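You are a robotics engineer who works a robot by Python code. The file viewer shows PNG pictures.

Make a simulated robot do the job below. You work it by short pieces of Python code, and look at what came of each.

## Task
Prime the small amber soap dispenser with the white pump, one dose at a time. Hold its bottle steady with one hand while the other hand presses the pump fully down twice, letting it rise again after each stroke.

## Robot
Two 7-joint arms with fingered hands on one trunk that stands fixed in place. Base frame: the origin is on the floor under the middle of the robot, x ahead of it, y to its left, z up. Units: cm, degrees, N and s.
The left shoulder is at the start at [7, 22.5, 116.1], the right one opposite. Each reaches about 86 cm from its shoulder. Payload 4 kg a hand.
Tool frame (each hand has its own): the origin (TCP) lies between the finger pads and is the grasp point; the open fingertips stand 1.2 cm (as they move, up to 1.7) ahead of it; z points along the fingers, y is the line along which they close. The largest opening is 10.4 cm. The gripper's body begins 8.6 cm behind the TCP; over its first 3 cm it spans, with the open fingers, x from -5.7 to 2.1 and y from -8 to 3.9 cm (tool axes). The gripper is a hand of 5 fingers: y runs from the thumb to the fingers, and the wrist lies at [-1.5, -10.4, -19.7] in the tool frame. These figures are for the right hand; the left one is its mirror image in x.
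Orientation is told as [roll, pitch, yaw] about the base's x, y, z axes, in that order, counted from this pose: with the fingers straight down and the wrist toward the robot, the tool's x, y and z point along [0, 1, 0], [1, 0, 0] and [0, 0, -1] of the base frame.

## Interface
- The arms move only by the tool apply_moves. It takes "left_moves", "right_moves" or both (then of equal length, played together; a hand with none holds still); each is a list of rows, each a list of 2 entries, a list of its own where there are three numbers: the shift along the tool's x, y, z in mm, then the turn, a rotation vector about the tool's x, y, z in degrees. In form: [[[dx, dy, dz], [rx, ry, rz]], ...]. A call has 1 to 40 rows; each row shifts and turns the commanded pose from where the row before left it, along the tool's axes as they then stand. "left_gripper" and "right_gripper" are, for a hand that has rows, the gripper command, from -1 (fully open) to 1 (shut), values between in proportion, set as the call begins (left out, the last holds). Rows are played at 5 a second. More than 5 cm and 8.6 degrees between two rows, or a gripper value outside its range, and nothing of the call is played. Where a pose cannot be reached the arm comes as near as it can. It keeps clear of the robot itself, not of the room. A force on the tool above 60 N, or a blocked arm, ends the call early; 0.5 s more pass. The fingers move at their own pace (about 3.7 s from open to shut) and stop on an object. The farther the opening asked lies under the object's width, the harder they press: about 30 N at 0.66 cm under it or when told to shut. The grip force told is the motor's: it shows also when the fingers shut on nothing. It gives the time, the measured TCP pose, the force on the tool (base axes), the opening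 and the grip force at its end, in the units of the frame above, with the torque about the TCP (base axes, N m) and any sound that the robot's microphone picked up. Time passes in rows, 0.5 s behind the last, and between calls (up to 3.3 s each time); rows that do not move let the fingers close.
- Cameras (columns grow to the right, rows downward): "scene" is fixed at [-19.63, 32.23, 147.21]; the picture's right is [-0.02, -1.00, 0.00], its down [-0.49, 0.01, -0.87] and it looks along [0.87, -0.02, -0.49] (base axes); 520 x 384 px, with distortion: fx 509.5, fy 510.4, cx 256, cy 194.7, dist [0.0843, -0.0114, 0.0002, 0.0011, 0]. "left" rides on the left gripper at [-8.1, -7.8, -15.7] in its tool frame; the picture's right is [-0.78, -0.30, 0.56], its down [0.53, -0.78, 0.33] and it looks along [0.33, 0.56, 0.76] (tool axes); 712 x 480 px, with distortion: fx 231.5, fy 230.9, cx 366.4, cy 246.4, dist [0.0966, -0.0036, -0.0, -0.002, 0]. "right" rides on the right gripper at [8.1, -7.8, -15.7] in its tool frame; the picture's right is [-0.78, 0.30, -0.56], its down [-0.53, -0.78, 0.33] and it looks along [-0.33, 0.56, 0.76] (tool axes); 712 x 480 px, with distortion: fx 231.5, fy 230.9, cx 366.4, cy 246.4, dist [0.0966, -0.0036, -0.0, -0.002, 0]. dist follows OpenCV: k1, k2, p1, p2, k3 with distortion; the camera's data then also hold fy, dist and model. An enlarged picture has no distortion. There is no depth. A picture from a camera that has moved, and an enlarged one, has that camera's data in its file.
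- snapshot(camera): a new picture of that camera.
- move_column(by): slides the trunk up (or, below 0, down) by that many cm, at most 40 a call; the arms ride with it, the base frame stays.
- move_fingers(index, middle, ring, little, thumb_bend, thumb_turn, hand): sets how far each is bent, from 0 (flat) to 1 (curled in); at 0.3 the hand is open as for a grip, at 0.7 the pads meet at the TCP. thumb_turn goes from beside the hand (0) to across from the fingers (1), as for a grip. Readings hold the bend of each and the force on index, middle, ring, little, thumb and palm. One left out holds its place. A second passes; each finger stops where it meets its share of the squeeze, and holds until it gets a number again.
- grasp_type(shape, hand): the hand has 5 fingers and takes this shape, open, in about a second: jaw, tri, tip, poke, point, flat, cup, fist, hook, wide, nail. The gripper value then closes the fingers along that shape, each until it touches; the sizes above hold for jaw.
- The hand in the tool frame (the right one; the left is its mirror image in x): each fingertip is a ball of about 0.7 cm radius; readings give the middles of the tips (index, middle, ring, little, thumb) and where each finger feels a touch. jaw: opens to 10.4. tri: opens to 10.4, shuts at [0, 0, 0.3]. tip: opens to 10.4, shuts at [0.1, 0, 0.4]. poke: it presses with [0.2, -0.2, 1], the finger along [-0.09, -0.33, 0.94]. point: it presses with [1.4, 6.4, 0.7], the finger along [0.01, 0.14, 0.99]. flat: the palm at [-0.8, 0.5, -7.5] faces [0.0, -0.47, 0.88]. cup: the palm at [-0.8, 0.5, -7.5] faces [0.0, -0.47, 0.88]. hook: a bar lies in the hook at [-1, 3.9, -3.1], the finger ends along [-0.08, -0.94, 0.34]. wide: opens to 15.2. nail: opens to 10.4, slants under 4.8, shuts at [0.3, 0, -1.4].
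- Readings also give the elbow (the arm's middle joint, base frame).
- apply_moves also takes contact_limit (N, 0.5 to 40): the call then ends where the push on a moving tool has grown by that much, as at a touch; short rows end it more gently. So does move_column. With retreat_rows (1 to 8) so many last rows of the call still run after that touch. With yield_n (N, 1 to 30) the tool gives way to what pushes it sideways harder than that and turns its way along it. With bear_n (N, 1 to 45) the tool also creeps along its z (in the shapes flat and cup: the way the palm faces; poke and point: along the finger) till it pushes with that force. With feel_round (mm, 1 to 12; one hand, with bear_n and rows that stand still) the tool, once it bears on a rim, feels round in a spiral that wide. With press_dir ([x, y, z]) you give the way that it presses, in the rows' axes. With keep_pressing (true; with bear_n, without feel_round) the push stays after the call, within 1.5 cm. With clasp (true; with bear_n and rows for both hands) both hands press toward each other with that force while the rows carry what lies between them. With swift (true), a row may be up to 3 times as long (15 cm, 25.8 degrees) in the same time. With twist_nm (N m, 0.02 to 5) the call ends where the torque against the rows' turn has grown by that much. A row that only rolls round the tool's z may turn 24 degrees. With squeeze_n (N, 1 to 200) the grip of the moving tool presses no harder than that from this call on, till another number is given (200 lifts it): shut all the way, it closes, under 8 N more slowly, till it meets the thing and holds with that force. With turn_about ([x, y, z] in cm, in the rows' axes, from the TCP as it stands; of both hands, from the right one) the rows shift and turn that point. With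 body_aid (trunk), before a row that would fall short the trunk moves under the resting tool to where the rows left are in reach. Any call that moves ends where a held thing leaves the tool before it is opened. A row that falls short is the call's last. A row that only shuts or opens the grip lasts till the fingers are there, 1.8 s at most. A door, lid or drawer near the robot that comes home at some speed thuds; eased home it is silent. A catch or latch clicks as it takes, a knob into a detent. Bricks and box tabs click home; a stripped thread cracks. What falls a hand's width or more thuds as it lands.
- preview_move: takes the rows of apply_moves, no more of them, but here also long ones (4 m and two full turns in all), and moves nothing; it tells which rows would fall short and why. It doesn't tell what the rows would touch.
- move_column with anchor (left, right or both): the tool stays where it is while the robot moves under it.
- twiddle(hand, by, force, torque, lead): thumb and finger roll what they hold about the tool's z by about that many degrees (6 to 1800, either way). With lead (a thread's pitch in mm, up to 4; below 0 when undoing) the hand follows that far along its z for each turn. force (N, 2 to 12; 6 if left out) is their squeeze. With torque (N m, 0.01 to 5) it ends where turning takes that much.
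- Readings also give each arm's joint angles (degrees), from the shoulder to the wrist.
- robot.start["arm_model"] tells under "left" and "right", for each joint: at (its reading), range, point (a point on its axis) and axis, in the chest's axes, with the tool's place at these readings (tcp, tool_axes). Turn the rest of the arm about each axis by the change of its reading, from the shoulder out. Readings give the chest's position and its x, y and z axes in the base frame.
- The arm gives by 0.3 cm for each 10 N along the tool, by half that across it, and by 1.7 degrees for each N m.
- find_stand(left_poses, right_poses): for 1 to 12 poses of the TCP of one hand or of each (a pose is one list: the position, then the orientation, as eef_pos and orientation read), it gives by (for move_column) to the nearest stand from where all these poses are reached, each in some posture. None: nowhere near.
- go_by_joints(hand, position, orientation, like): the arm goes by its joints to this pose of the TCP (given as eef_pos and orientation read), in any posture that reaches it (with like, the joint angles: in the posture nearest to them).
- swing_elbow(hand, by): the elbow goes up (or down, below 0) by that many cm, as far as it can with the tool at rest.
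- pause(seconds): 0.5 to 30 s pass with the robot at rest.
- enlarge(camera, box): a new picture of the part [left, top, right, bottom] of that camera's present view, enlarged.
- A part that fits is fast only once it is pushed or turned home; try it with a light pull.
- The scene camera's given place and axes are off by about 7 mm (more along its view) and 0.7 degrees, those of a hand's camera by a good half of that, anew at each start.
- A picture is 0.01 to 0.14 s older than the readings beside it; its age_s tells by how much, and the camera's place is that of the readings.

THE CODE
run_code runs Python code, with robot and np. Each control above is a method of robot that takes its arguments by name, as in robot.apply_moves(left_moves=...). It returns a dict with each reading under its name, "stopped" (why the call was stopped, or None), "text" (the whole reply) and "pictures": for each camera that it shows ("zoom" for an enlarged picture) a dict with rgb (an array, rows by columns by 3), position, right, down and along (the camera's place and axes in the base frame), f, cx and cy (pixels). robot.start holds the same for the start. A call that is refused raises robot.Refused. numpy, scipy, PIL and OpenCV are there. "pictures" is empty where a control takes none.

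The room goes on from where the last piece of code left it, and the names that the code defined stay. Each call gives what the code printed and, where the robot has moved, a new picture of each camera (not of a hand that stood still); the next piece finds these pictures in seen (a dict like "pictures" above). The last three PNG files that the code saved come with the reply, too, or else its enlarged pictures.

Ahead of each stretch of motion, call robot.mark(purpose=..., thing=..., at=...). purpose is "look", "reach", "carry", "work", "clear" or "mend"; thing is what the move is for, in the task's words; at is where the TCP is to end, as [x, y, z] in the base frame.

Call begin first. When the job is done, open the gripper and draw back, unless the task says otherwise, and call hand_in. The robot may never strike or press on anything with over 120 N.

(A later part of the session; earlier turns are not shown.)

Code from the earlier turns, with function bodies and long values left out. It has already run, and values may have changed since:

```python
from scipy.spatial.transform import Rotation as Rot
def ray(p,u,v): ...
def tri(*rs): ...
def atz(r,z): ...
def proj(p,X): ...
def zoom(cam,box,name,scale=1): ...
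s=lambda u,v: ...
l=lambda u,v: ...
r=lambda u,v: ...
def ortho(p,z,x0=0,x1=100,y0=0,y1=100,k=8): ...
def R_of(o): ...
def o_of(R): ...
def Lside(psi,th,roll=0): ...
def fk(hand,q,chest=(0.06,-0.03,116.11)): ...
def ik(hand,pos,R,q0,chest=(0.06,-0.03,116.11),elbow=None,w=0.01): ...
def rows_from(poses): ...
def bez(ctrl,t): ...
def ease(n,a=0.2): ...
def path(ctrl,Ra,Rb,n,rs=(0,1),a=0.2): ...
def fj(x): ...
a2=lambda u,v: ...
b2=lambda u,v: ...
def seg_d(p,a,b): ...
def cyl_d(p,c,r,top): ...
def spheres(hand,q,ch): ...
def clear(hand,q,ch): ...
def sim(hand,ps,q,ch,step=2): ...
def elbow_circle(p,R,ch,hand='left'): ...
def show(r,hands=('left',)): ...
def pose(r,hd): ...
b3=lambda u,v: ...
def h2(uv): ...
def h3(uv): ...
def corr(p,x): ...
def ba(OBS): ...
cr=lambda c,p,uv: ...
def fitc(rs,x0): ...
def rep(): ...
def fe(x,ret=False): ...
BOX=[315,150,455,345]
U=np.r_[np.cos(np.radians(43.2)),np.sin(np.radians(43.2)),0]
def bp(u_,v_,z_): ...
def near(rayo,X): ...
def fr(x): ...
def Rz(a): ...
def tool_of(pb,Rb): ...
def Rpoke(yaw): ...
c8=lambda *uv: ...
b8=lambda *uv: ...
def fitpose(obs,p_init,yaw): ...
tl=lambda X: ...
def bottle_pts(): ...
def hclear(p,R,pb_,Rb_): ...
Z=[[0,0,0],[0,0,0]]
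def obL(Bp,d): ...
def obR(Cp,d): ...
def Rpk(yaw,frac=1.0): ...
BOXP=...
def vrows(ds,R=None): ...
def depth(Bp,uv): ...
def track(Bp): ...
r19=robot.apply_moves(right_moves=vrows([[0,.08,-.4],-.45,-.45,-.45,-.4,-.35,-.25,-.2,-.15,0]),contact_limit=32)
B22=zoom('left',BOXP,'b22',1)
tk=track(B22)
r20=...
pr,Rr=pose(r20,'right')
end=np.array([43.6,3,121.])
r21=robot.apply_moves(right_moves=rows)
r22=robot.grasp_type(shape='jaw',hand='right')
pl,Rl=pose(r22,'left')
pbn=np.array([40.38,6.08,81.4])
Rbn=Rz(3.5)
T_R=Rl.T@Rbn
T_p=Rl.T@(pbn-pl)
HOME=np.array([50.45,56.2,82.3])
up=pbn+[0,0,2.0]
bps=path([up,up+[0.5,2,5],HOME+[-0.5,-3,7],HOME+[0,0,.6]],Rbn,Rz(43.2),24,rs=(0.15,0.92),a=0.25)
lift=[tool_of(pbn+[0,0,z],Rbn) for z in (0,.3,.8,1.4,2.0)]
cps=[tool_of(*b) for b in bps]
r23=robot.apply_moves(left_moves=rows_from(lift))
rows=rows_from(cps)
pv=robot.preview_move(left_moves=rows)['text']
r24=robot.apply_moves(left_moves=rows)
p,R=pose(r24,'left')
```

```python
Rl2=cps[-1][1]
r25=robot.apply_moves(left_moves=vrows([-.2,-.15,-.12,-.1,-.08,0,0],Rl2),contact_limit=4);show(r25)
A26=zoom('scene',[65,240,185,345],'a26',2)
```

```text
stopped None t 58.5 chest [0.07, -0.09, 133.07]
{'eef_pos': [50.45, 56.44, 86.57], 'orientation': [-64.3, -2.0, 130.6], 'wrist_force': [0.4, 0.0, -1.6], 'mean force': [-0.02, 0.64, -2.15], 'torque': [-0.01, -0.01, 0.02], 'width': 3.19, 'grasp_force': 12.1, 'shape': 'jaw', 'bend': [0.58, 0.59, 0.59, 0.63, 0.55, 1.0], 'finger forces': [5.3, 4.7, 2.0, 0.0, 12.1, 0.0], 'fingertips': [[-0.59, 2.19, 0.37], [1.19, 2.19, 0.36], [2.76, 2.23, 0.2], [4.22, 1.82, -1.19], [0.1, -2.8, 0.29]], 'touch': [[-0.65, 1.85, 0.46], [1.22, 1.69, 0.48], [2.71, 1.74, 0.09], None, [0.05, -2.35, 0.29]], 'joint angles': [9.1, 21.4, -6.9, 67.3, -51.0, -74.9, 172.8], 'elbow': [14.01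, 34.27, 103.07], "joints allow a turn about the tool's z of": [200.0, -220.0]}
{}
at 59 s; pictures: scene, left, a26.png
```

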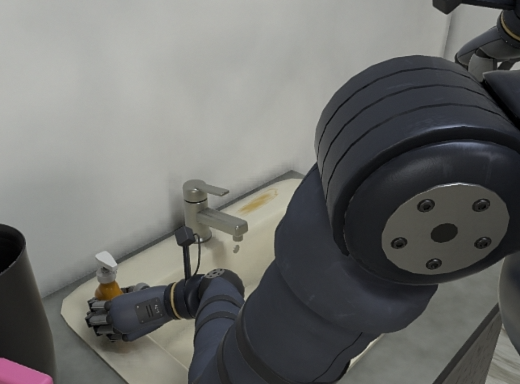

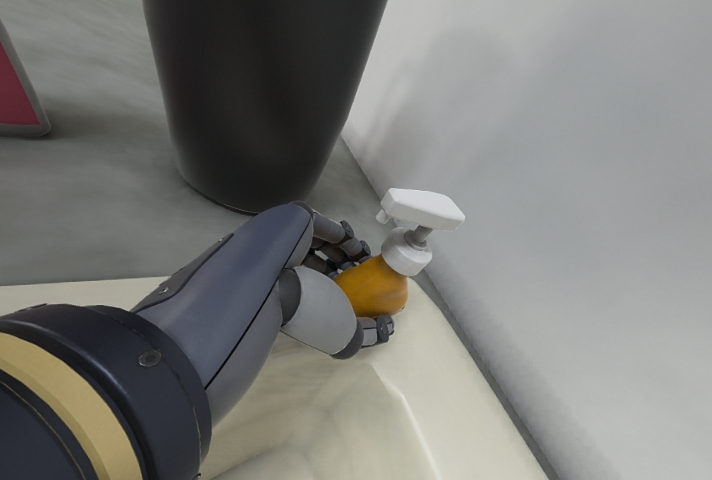

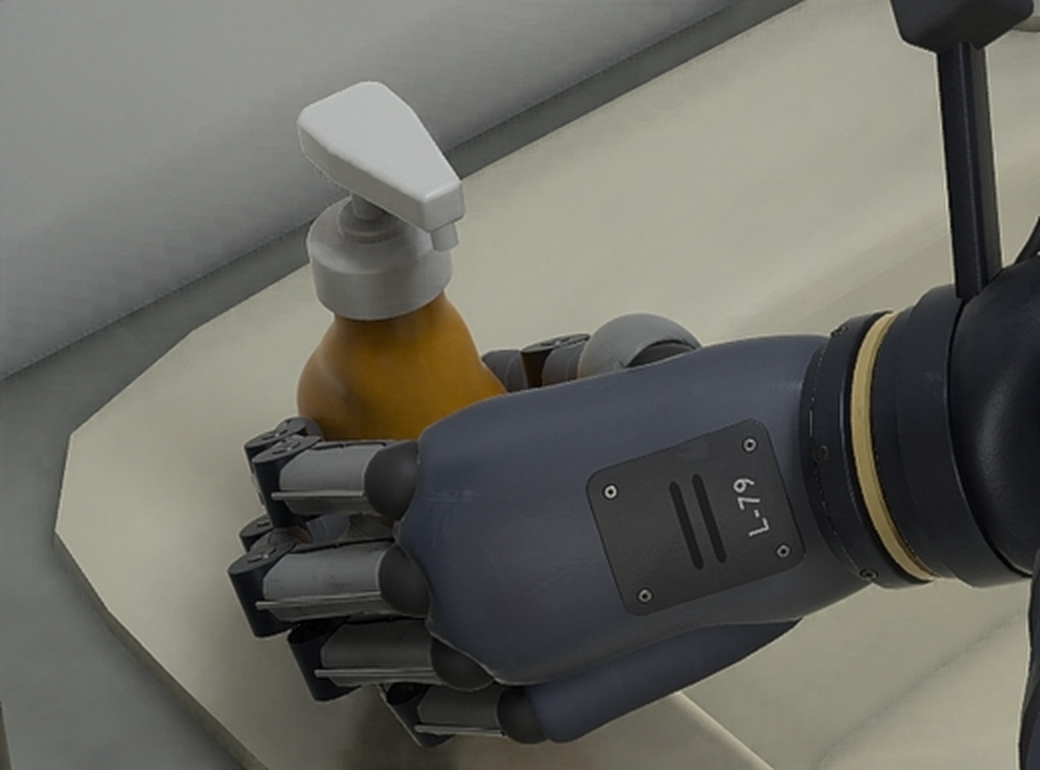

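```python
r26=robot.apply_moves(left_moves=vrows([-.09,-.09,0,0],Rl2),contact_limit=4);show(r26)
```

```text
stopped None t 59.5 chest [0.05, -0.13, 133.07]
{'eef_pos': [50.41, 56.47, 86.52], 'orientation': [-64.4, -2.0, 130.6], 'wrist_force': [0.3, 0.4, -0.6], 'mean force': [0.07, 0.42, -0.47], 'torque': [-0.01, 0.03, -0.02], 'width': 3.19, 'grasp_force': 12.8, 'shape': 'jaw', 'bend': [0.58, 0.59, 0.59, 0.63, 0.55, 1.0], 'finger forces': [5.2, 4.8, 2.1, 0.0, 12.0, 0.0], 'fingertips': [[-0.59, 2.19, 0.37], [1.19, 2.19, 0.36], [2.76, 2.23, 0.2], [4.22, 1.82, -1.19], [0.09, -2.83, 0.26]], 'touch': [[-0.65, 1.8, 0.31], [1.07, 1.68, 0.34], [2.7, 1.65, 0.11], None, [0.04, -2.31, 0.36]], 'joint angles': [9.1, 21.4, -6.9, 67.1, -51.1, -74.8, 173.0], 'elbow': [14.01, 34.27, 103.07], "joints allow a turn about the tool's z of": [200.0, -220.0]}
{}
at 60 s; pictures: scene
```

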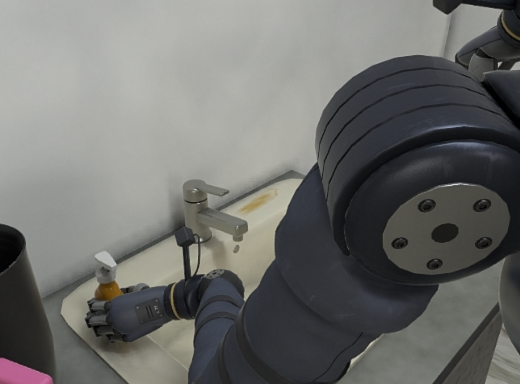

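```python
p,R=pose(r26,'left');end=np.array([40.,38.,101.])
robot.mark(purpose='clear',thing='amber soap dispenser',at=end.tolist())
ps=path([p,p-9*U+[0,0,4.5],[41,45,96],end],Rl2,Lside(22,30,2),13,rs=(0.3,1),a=0.25)
rows=rows_from(ps)
pv=robot.preview_move(left_moves=rows)['text'];assert pv.startswith('every row'),pv
sim('left',ps,r26['left_joint angles'],np.array(r26['chest position']))
r27=robot.apply_moves(left_moves=[Z],left_gripper=-0.6);show(r27)
if r27['left_width']>6.5:
    r28=robot.apply_moves(left_moves=rows,left_gripper=-1);show(r28,('left','right'))
    A27=zoom('scene',[0,210,180,384],'a27',2)
    C27=zoom('right',[150,270,330,400],'c27',1)
```

```text
[50. 56. 87.] [  9.  21.  -6.  67. -51. -74. 172.] 0.0 el [ 14.  34. 103.] [5.5, 8.6, 11.5, -1.3, 0.2, 13.4]
[49. 55. 87.] [  6.  21.  -5.  73. -51. -77. 170.] 0.0 el [ 12.  34. 103.] [5.1, 8.9, 13.2, -0.4, 1.4, 14.3]
[46. 52. 90.] [ -1.  20.  -5.  86. -52. -83. 166.] 0.0 el [  9.  33. 102.] [5.1, 10.2, 17.6, 2.1, 1.9, 16.8]
[44. 48. 93.] [ -8.  20.  -6. 101. -51. -87. 160.] 0.0 el [  5.  33. 102.] [6.3, 11.1, 21.6, 5.1, 4.1, 16.3]
[42. 45. 96.] [-14.  21.  -8. 113. -51. -89. 155.] 0.0 el [  2.  34. 103.] [8.6, 10.9, 24.9, 8.1, 6.5, 16.8]
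[41. 41. 99.] [-17.  21. -11. 123. -51. -91. 149.] 0.0 el [ -0.  34. 103.] [11.7, 11.9, 28.0, 11.2, 9.3, 18.0]
[ 40.  38. 101.] [-18.  21. -14. 128. -52. -93. 145.] 0.0 el [ -1.  34. 103.] [14.0, 13.1, 29.8, 13.1, 11.5, 19.1]
[ 40.  38. 101.] [-18.  21. -14. 129. -52. -93. 145.] 0.0 el [ -1.  34. 103.] [14.3, 13.3, 30.0, 13.1, 11.8, 19.2]
stopped None t 60.9 chest [0.05, -0.13, 133.07]
{'eef_pos': [50.49, 56.41, 86.58], 'orientation': [-64.4, -2.0, 130.6], 'wrist_force': [-1.1, 0.7, 0.4], 'mean force': [0.15, 0.15, -0.08], 'torque': [0.01, 0.02, 0.01], 'width': 8.36, 'grasp_force': 0.0, 'shape': 'jaw', 'bend': [0.38, 0.38, 0.38, 0.39, 0.38, 0.99], 'finger forces': [0.1, 0.0, 0.0, 0.0, 0.1, 0.0], 'fingertips': [[-0.56, 4.91, 0.34], [1.17, 4.76, 0.33], [2.78, 4.88, 0.03], [4.24, 4.72, -1.52], [0.06, -5.0, 0.3]], 'joint angles': [9.1, 21.4, -6.9, 67.1, -51.1, -74.8, 173.0], 'elbow': [14.01, 34.27, 103.07], "joints allow a turn about the tool's z of": [200.0, -220.0]}
{}
stopped None t 63.9 chest [0.04, -0.11, 133.05]
{'eef_pos': [39.94, 37.79, 100.85], 'orientation': [-60.1, -1.7, 111.1], 'wrist_force': [0.0, 0.0, -0.2], 'torque': [-0.02, -0.03, 0.0], 'width': 10.07, 'grasp_force': 0.0, 'shape': 'jaw', 'bend': [0.31, 0.3, 0.3, 0.3, 0.32, 0.97], 'finger forces': [0.0, 0.0, 0.0, 0.1, 0.0, 0.0], 'fingertips': [[-0.56, 5.72, 0.33], [1.12, 5.91, 0.45], [2.76, 6.04, 0.02], [4.41, 5.68, -1.87], [-0.03, -6.01, 0.2]], 'joint angles': [-18.0, 21.0, -14.9, 128.8, -52.9, -93.6, 144.9], 'elbow': [-0.72, 33.82, 103.02], "joints allow a turn about the tool's z of": [310.0, -90.0]}
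{'eef_pos': [43.4, 3.21, 121.14], 'orientation': [0.0, 0.2, 0.0], 'wrist_force': [-0.1, 0.1, -0.3], 'torque': [0.02, 0.03, 0.02], 'width': 10.22, 'grasp_force': 0.0, 'shape': 'jaw', 'bend': [0.33, 0.3, 0.3, 0.31, 0.3, 0.97], 'finger forces': [0.0, 0.1, 0.0, 0.0, 0.1, 0.0], 'fingertips': [[0.63, 5.4, 0.39], [-1.21, 5.87, 0.43], [-2.7, 5.87, -0.02], [-4.31, 5.72, -1.86], [0.03, -5.9, 0.25]], 'joint angles': [105.2, 14.6, -88.7, 117.9, -110.4, 96.1, -78.1], 'elbow': [38.19, -28.89, 141.59]}
{}
at 64 s; pictures: scene, left, a27.png, c27.png
```

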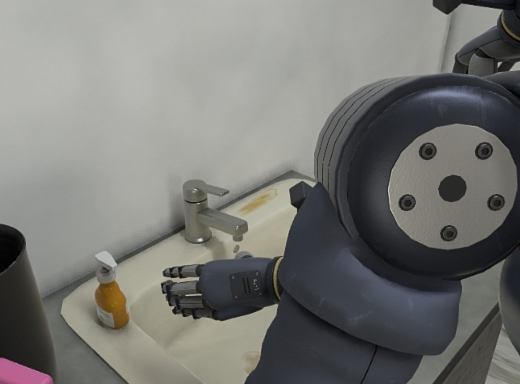

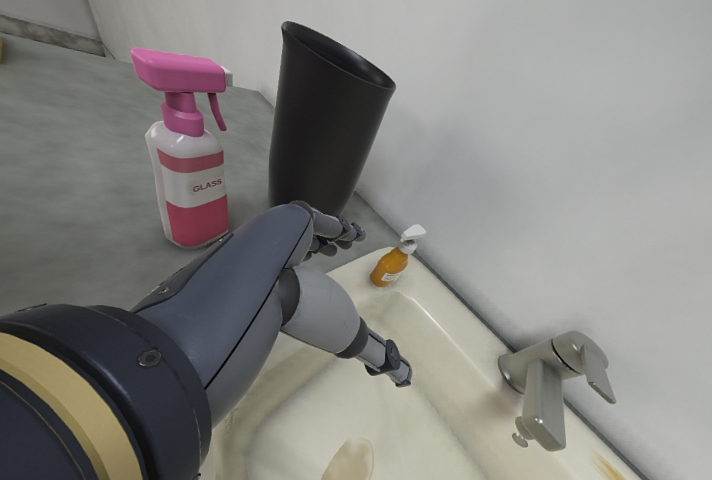

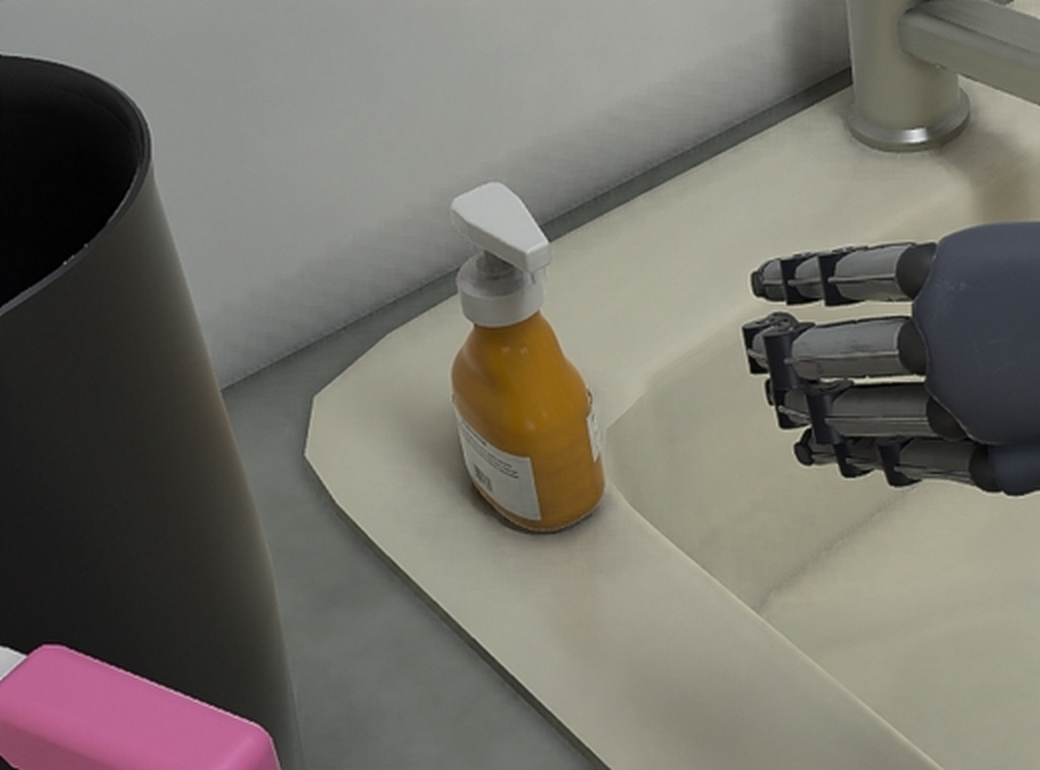

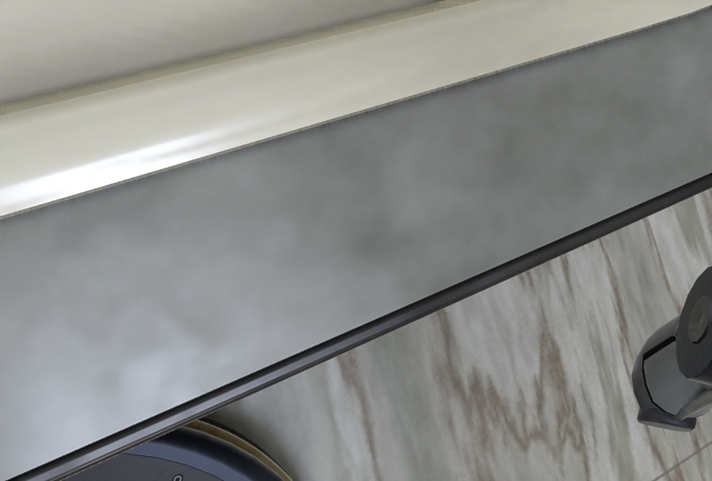

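Request:
hand_in()

```text
Handed in.
```

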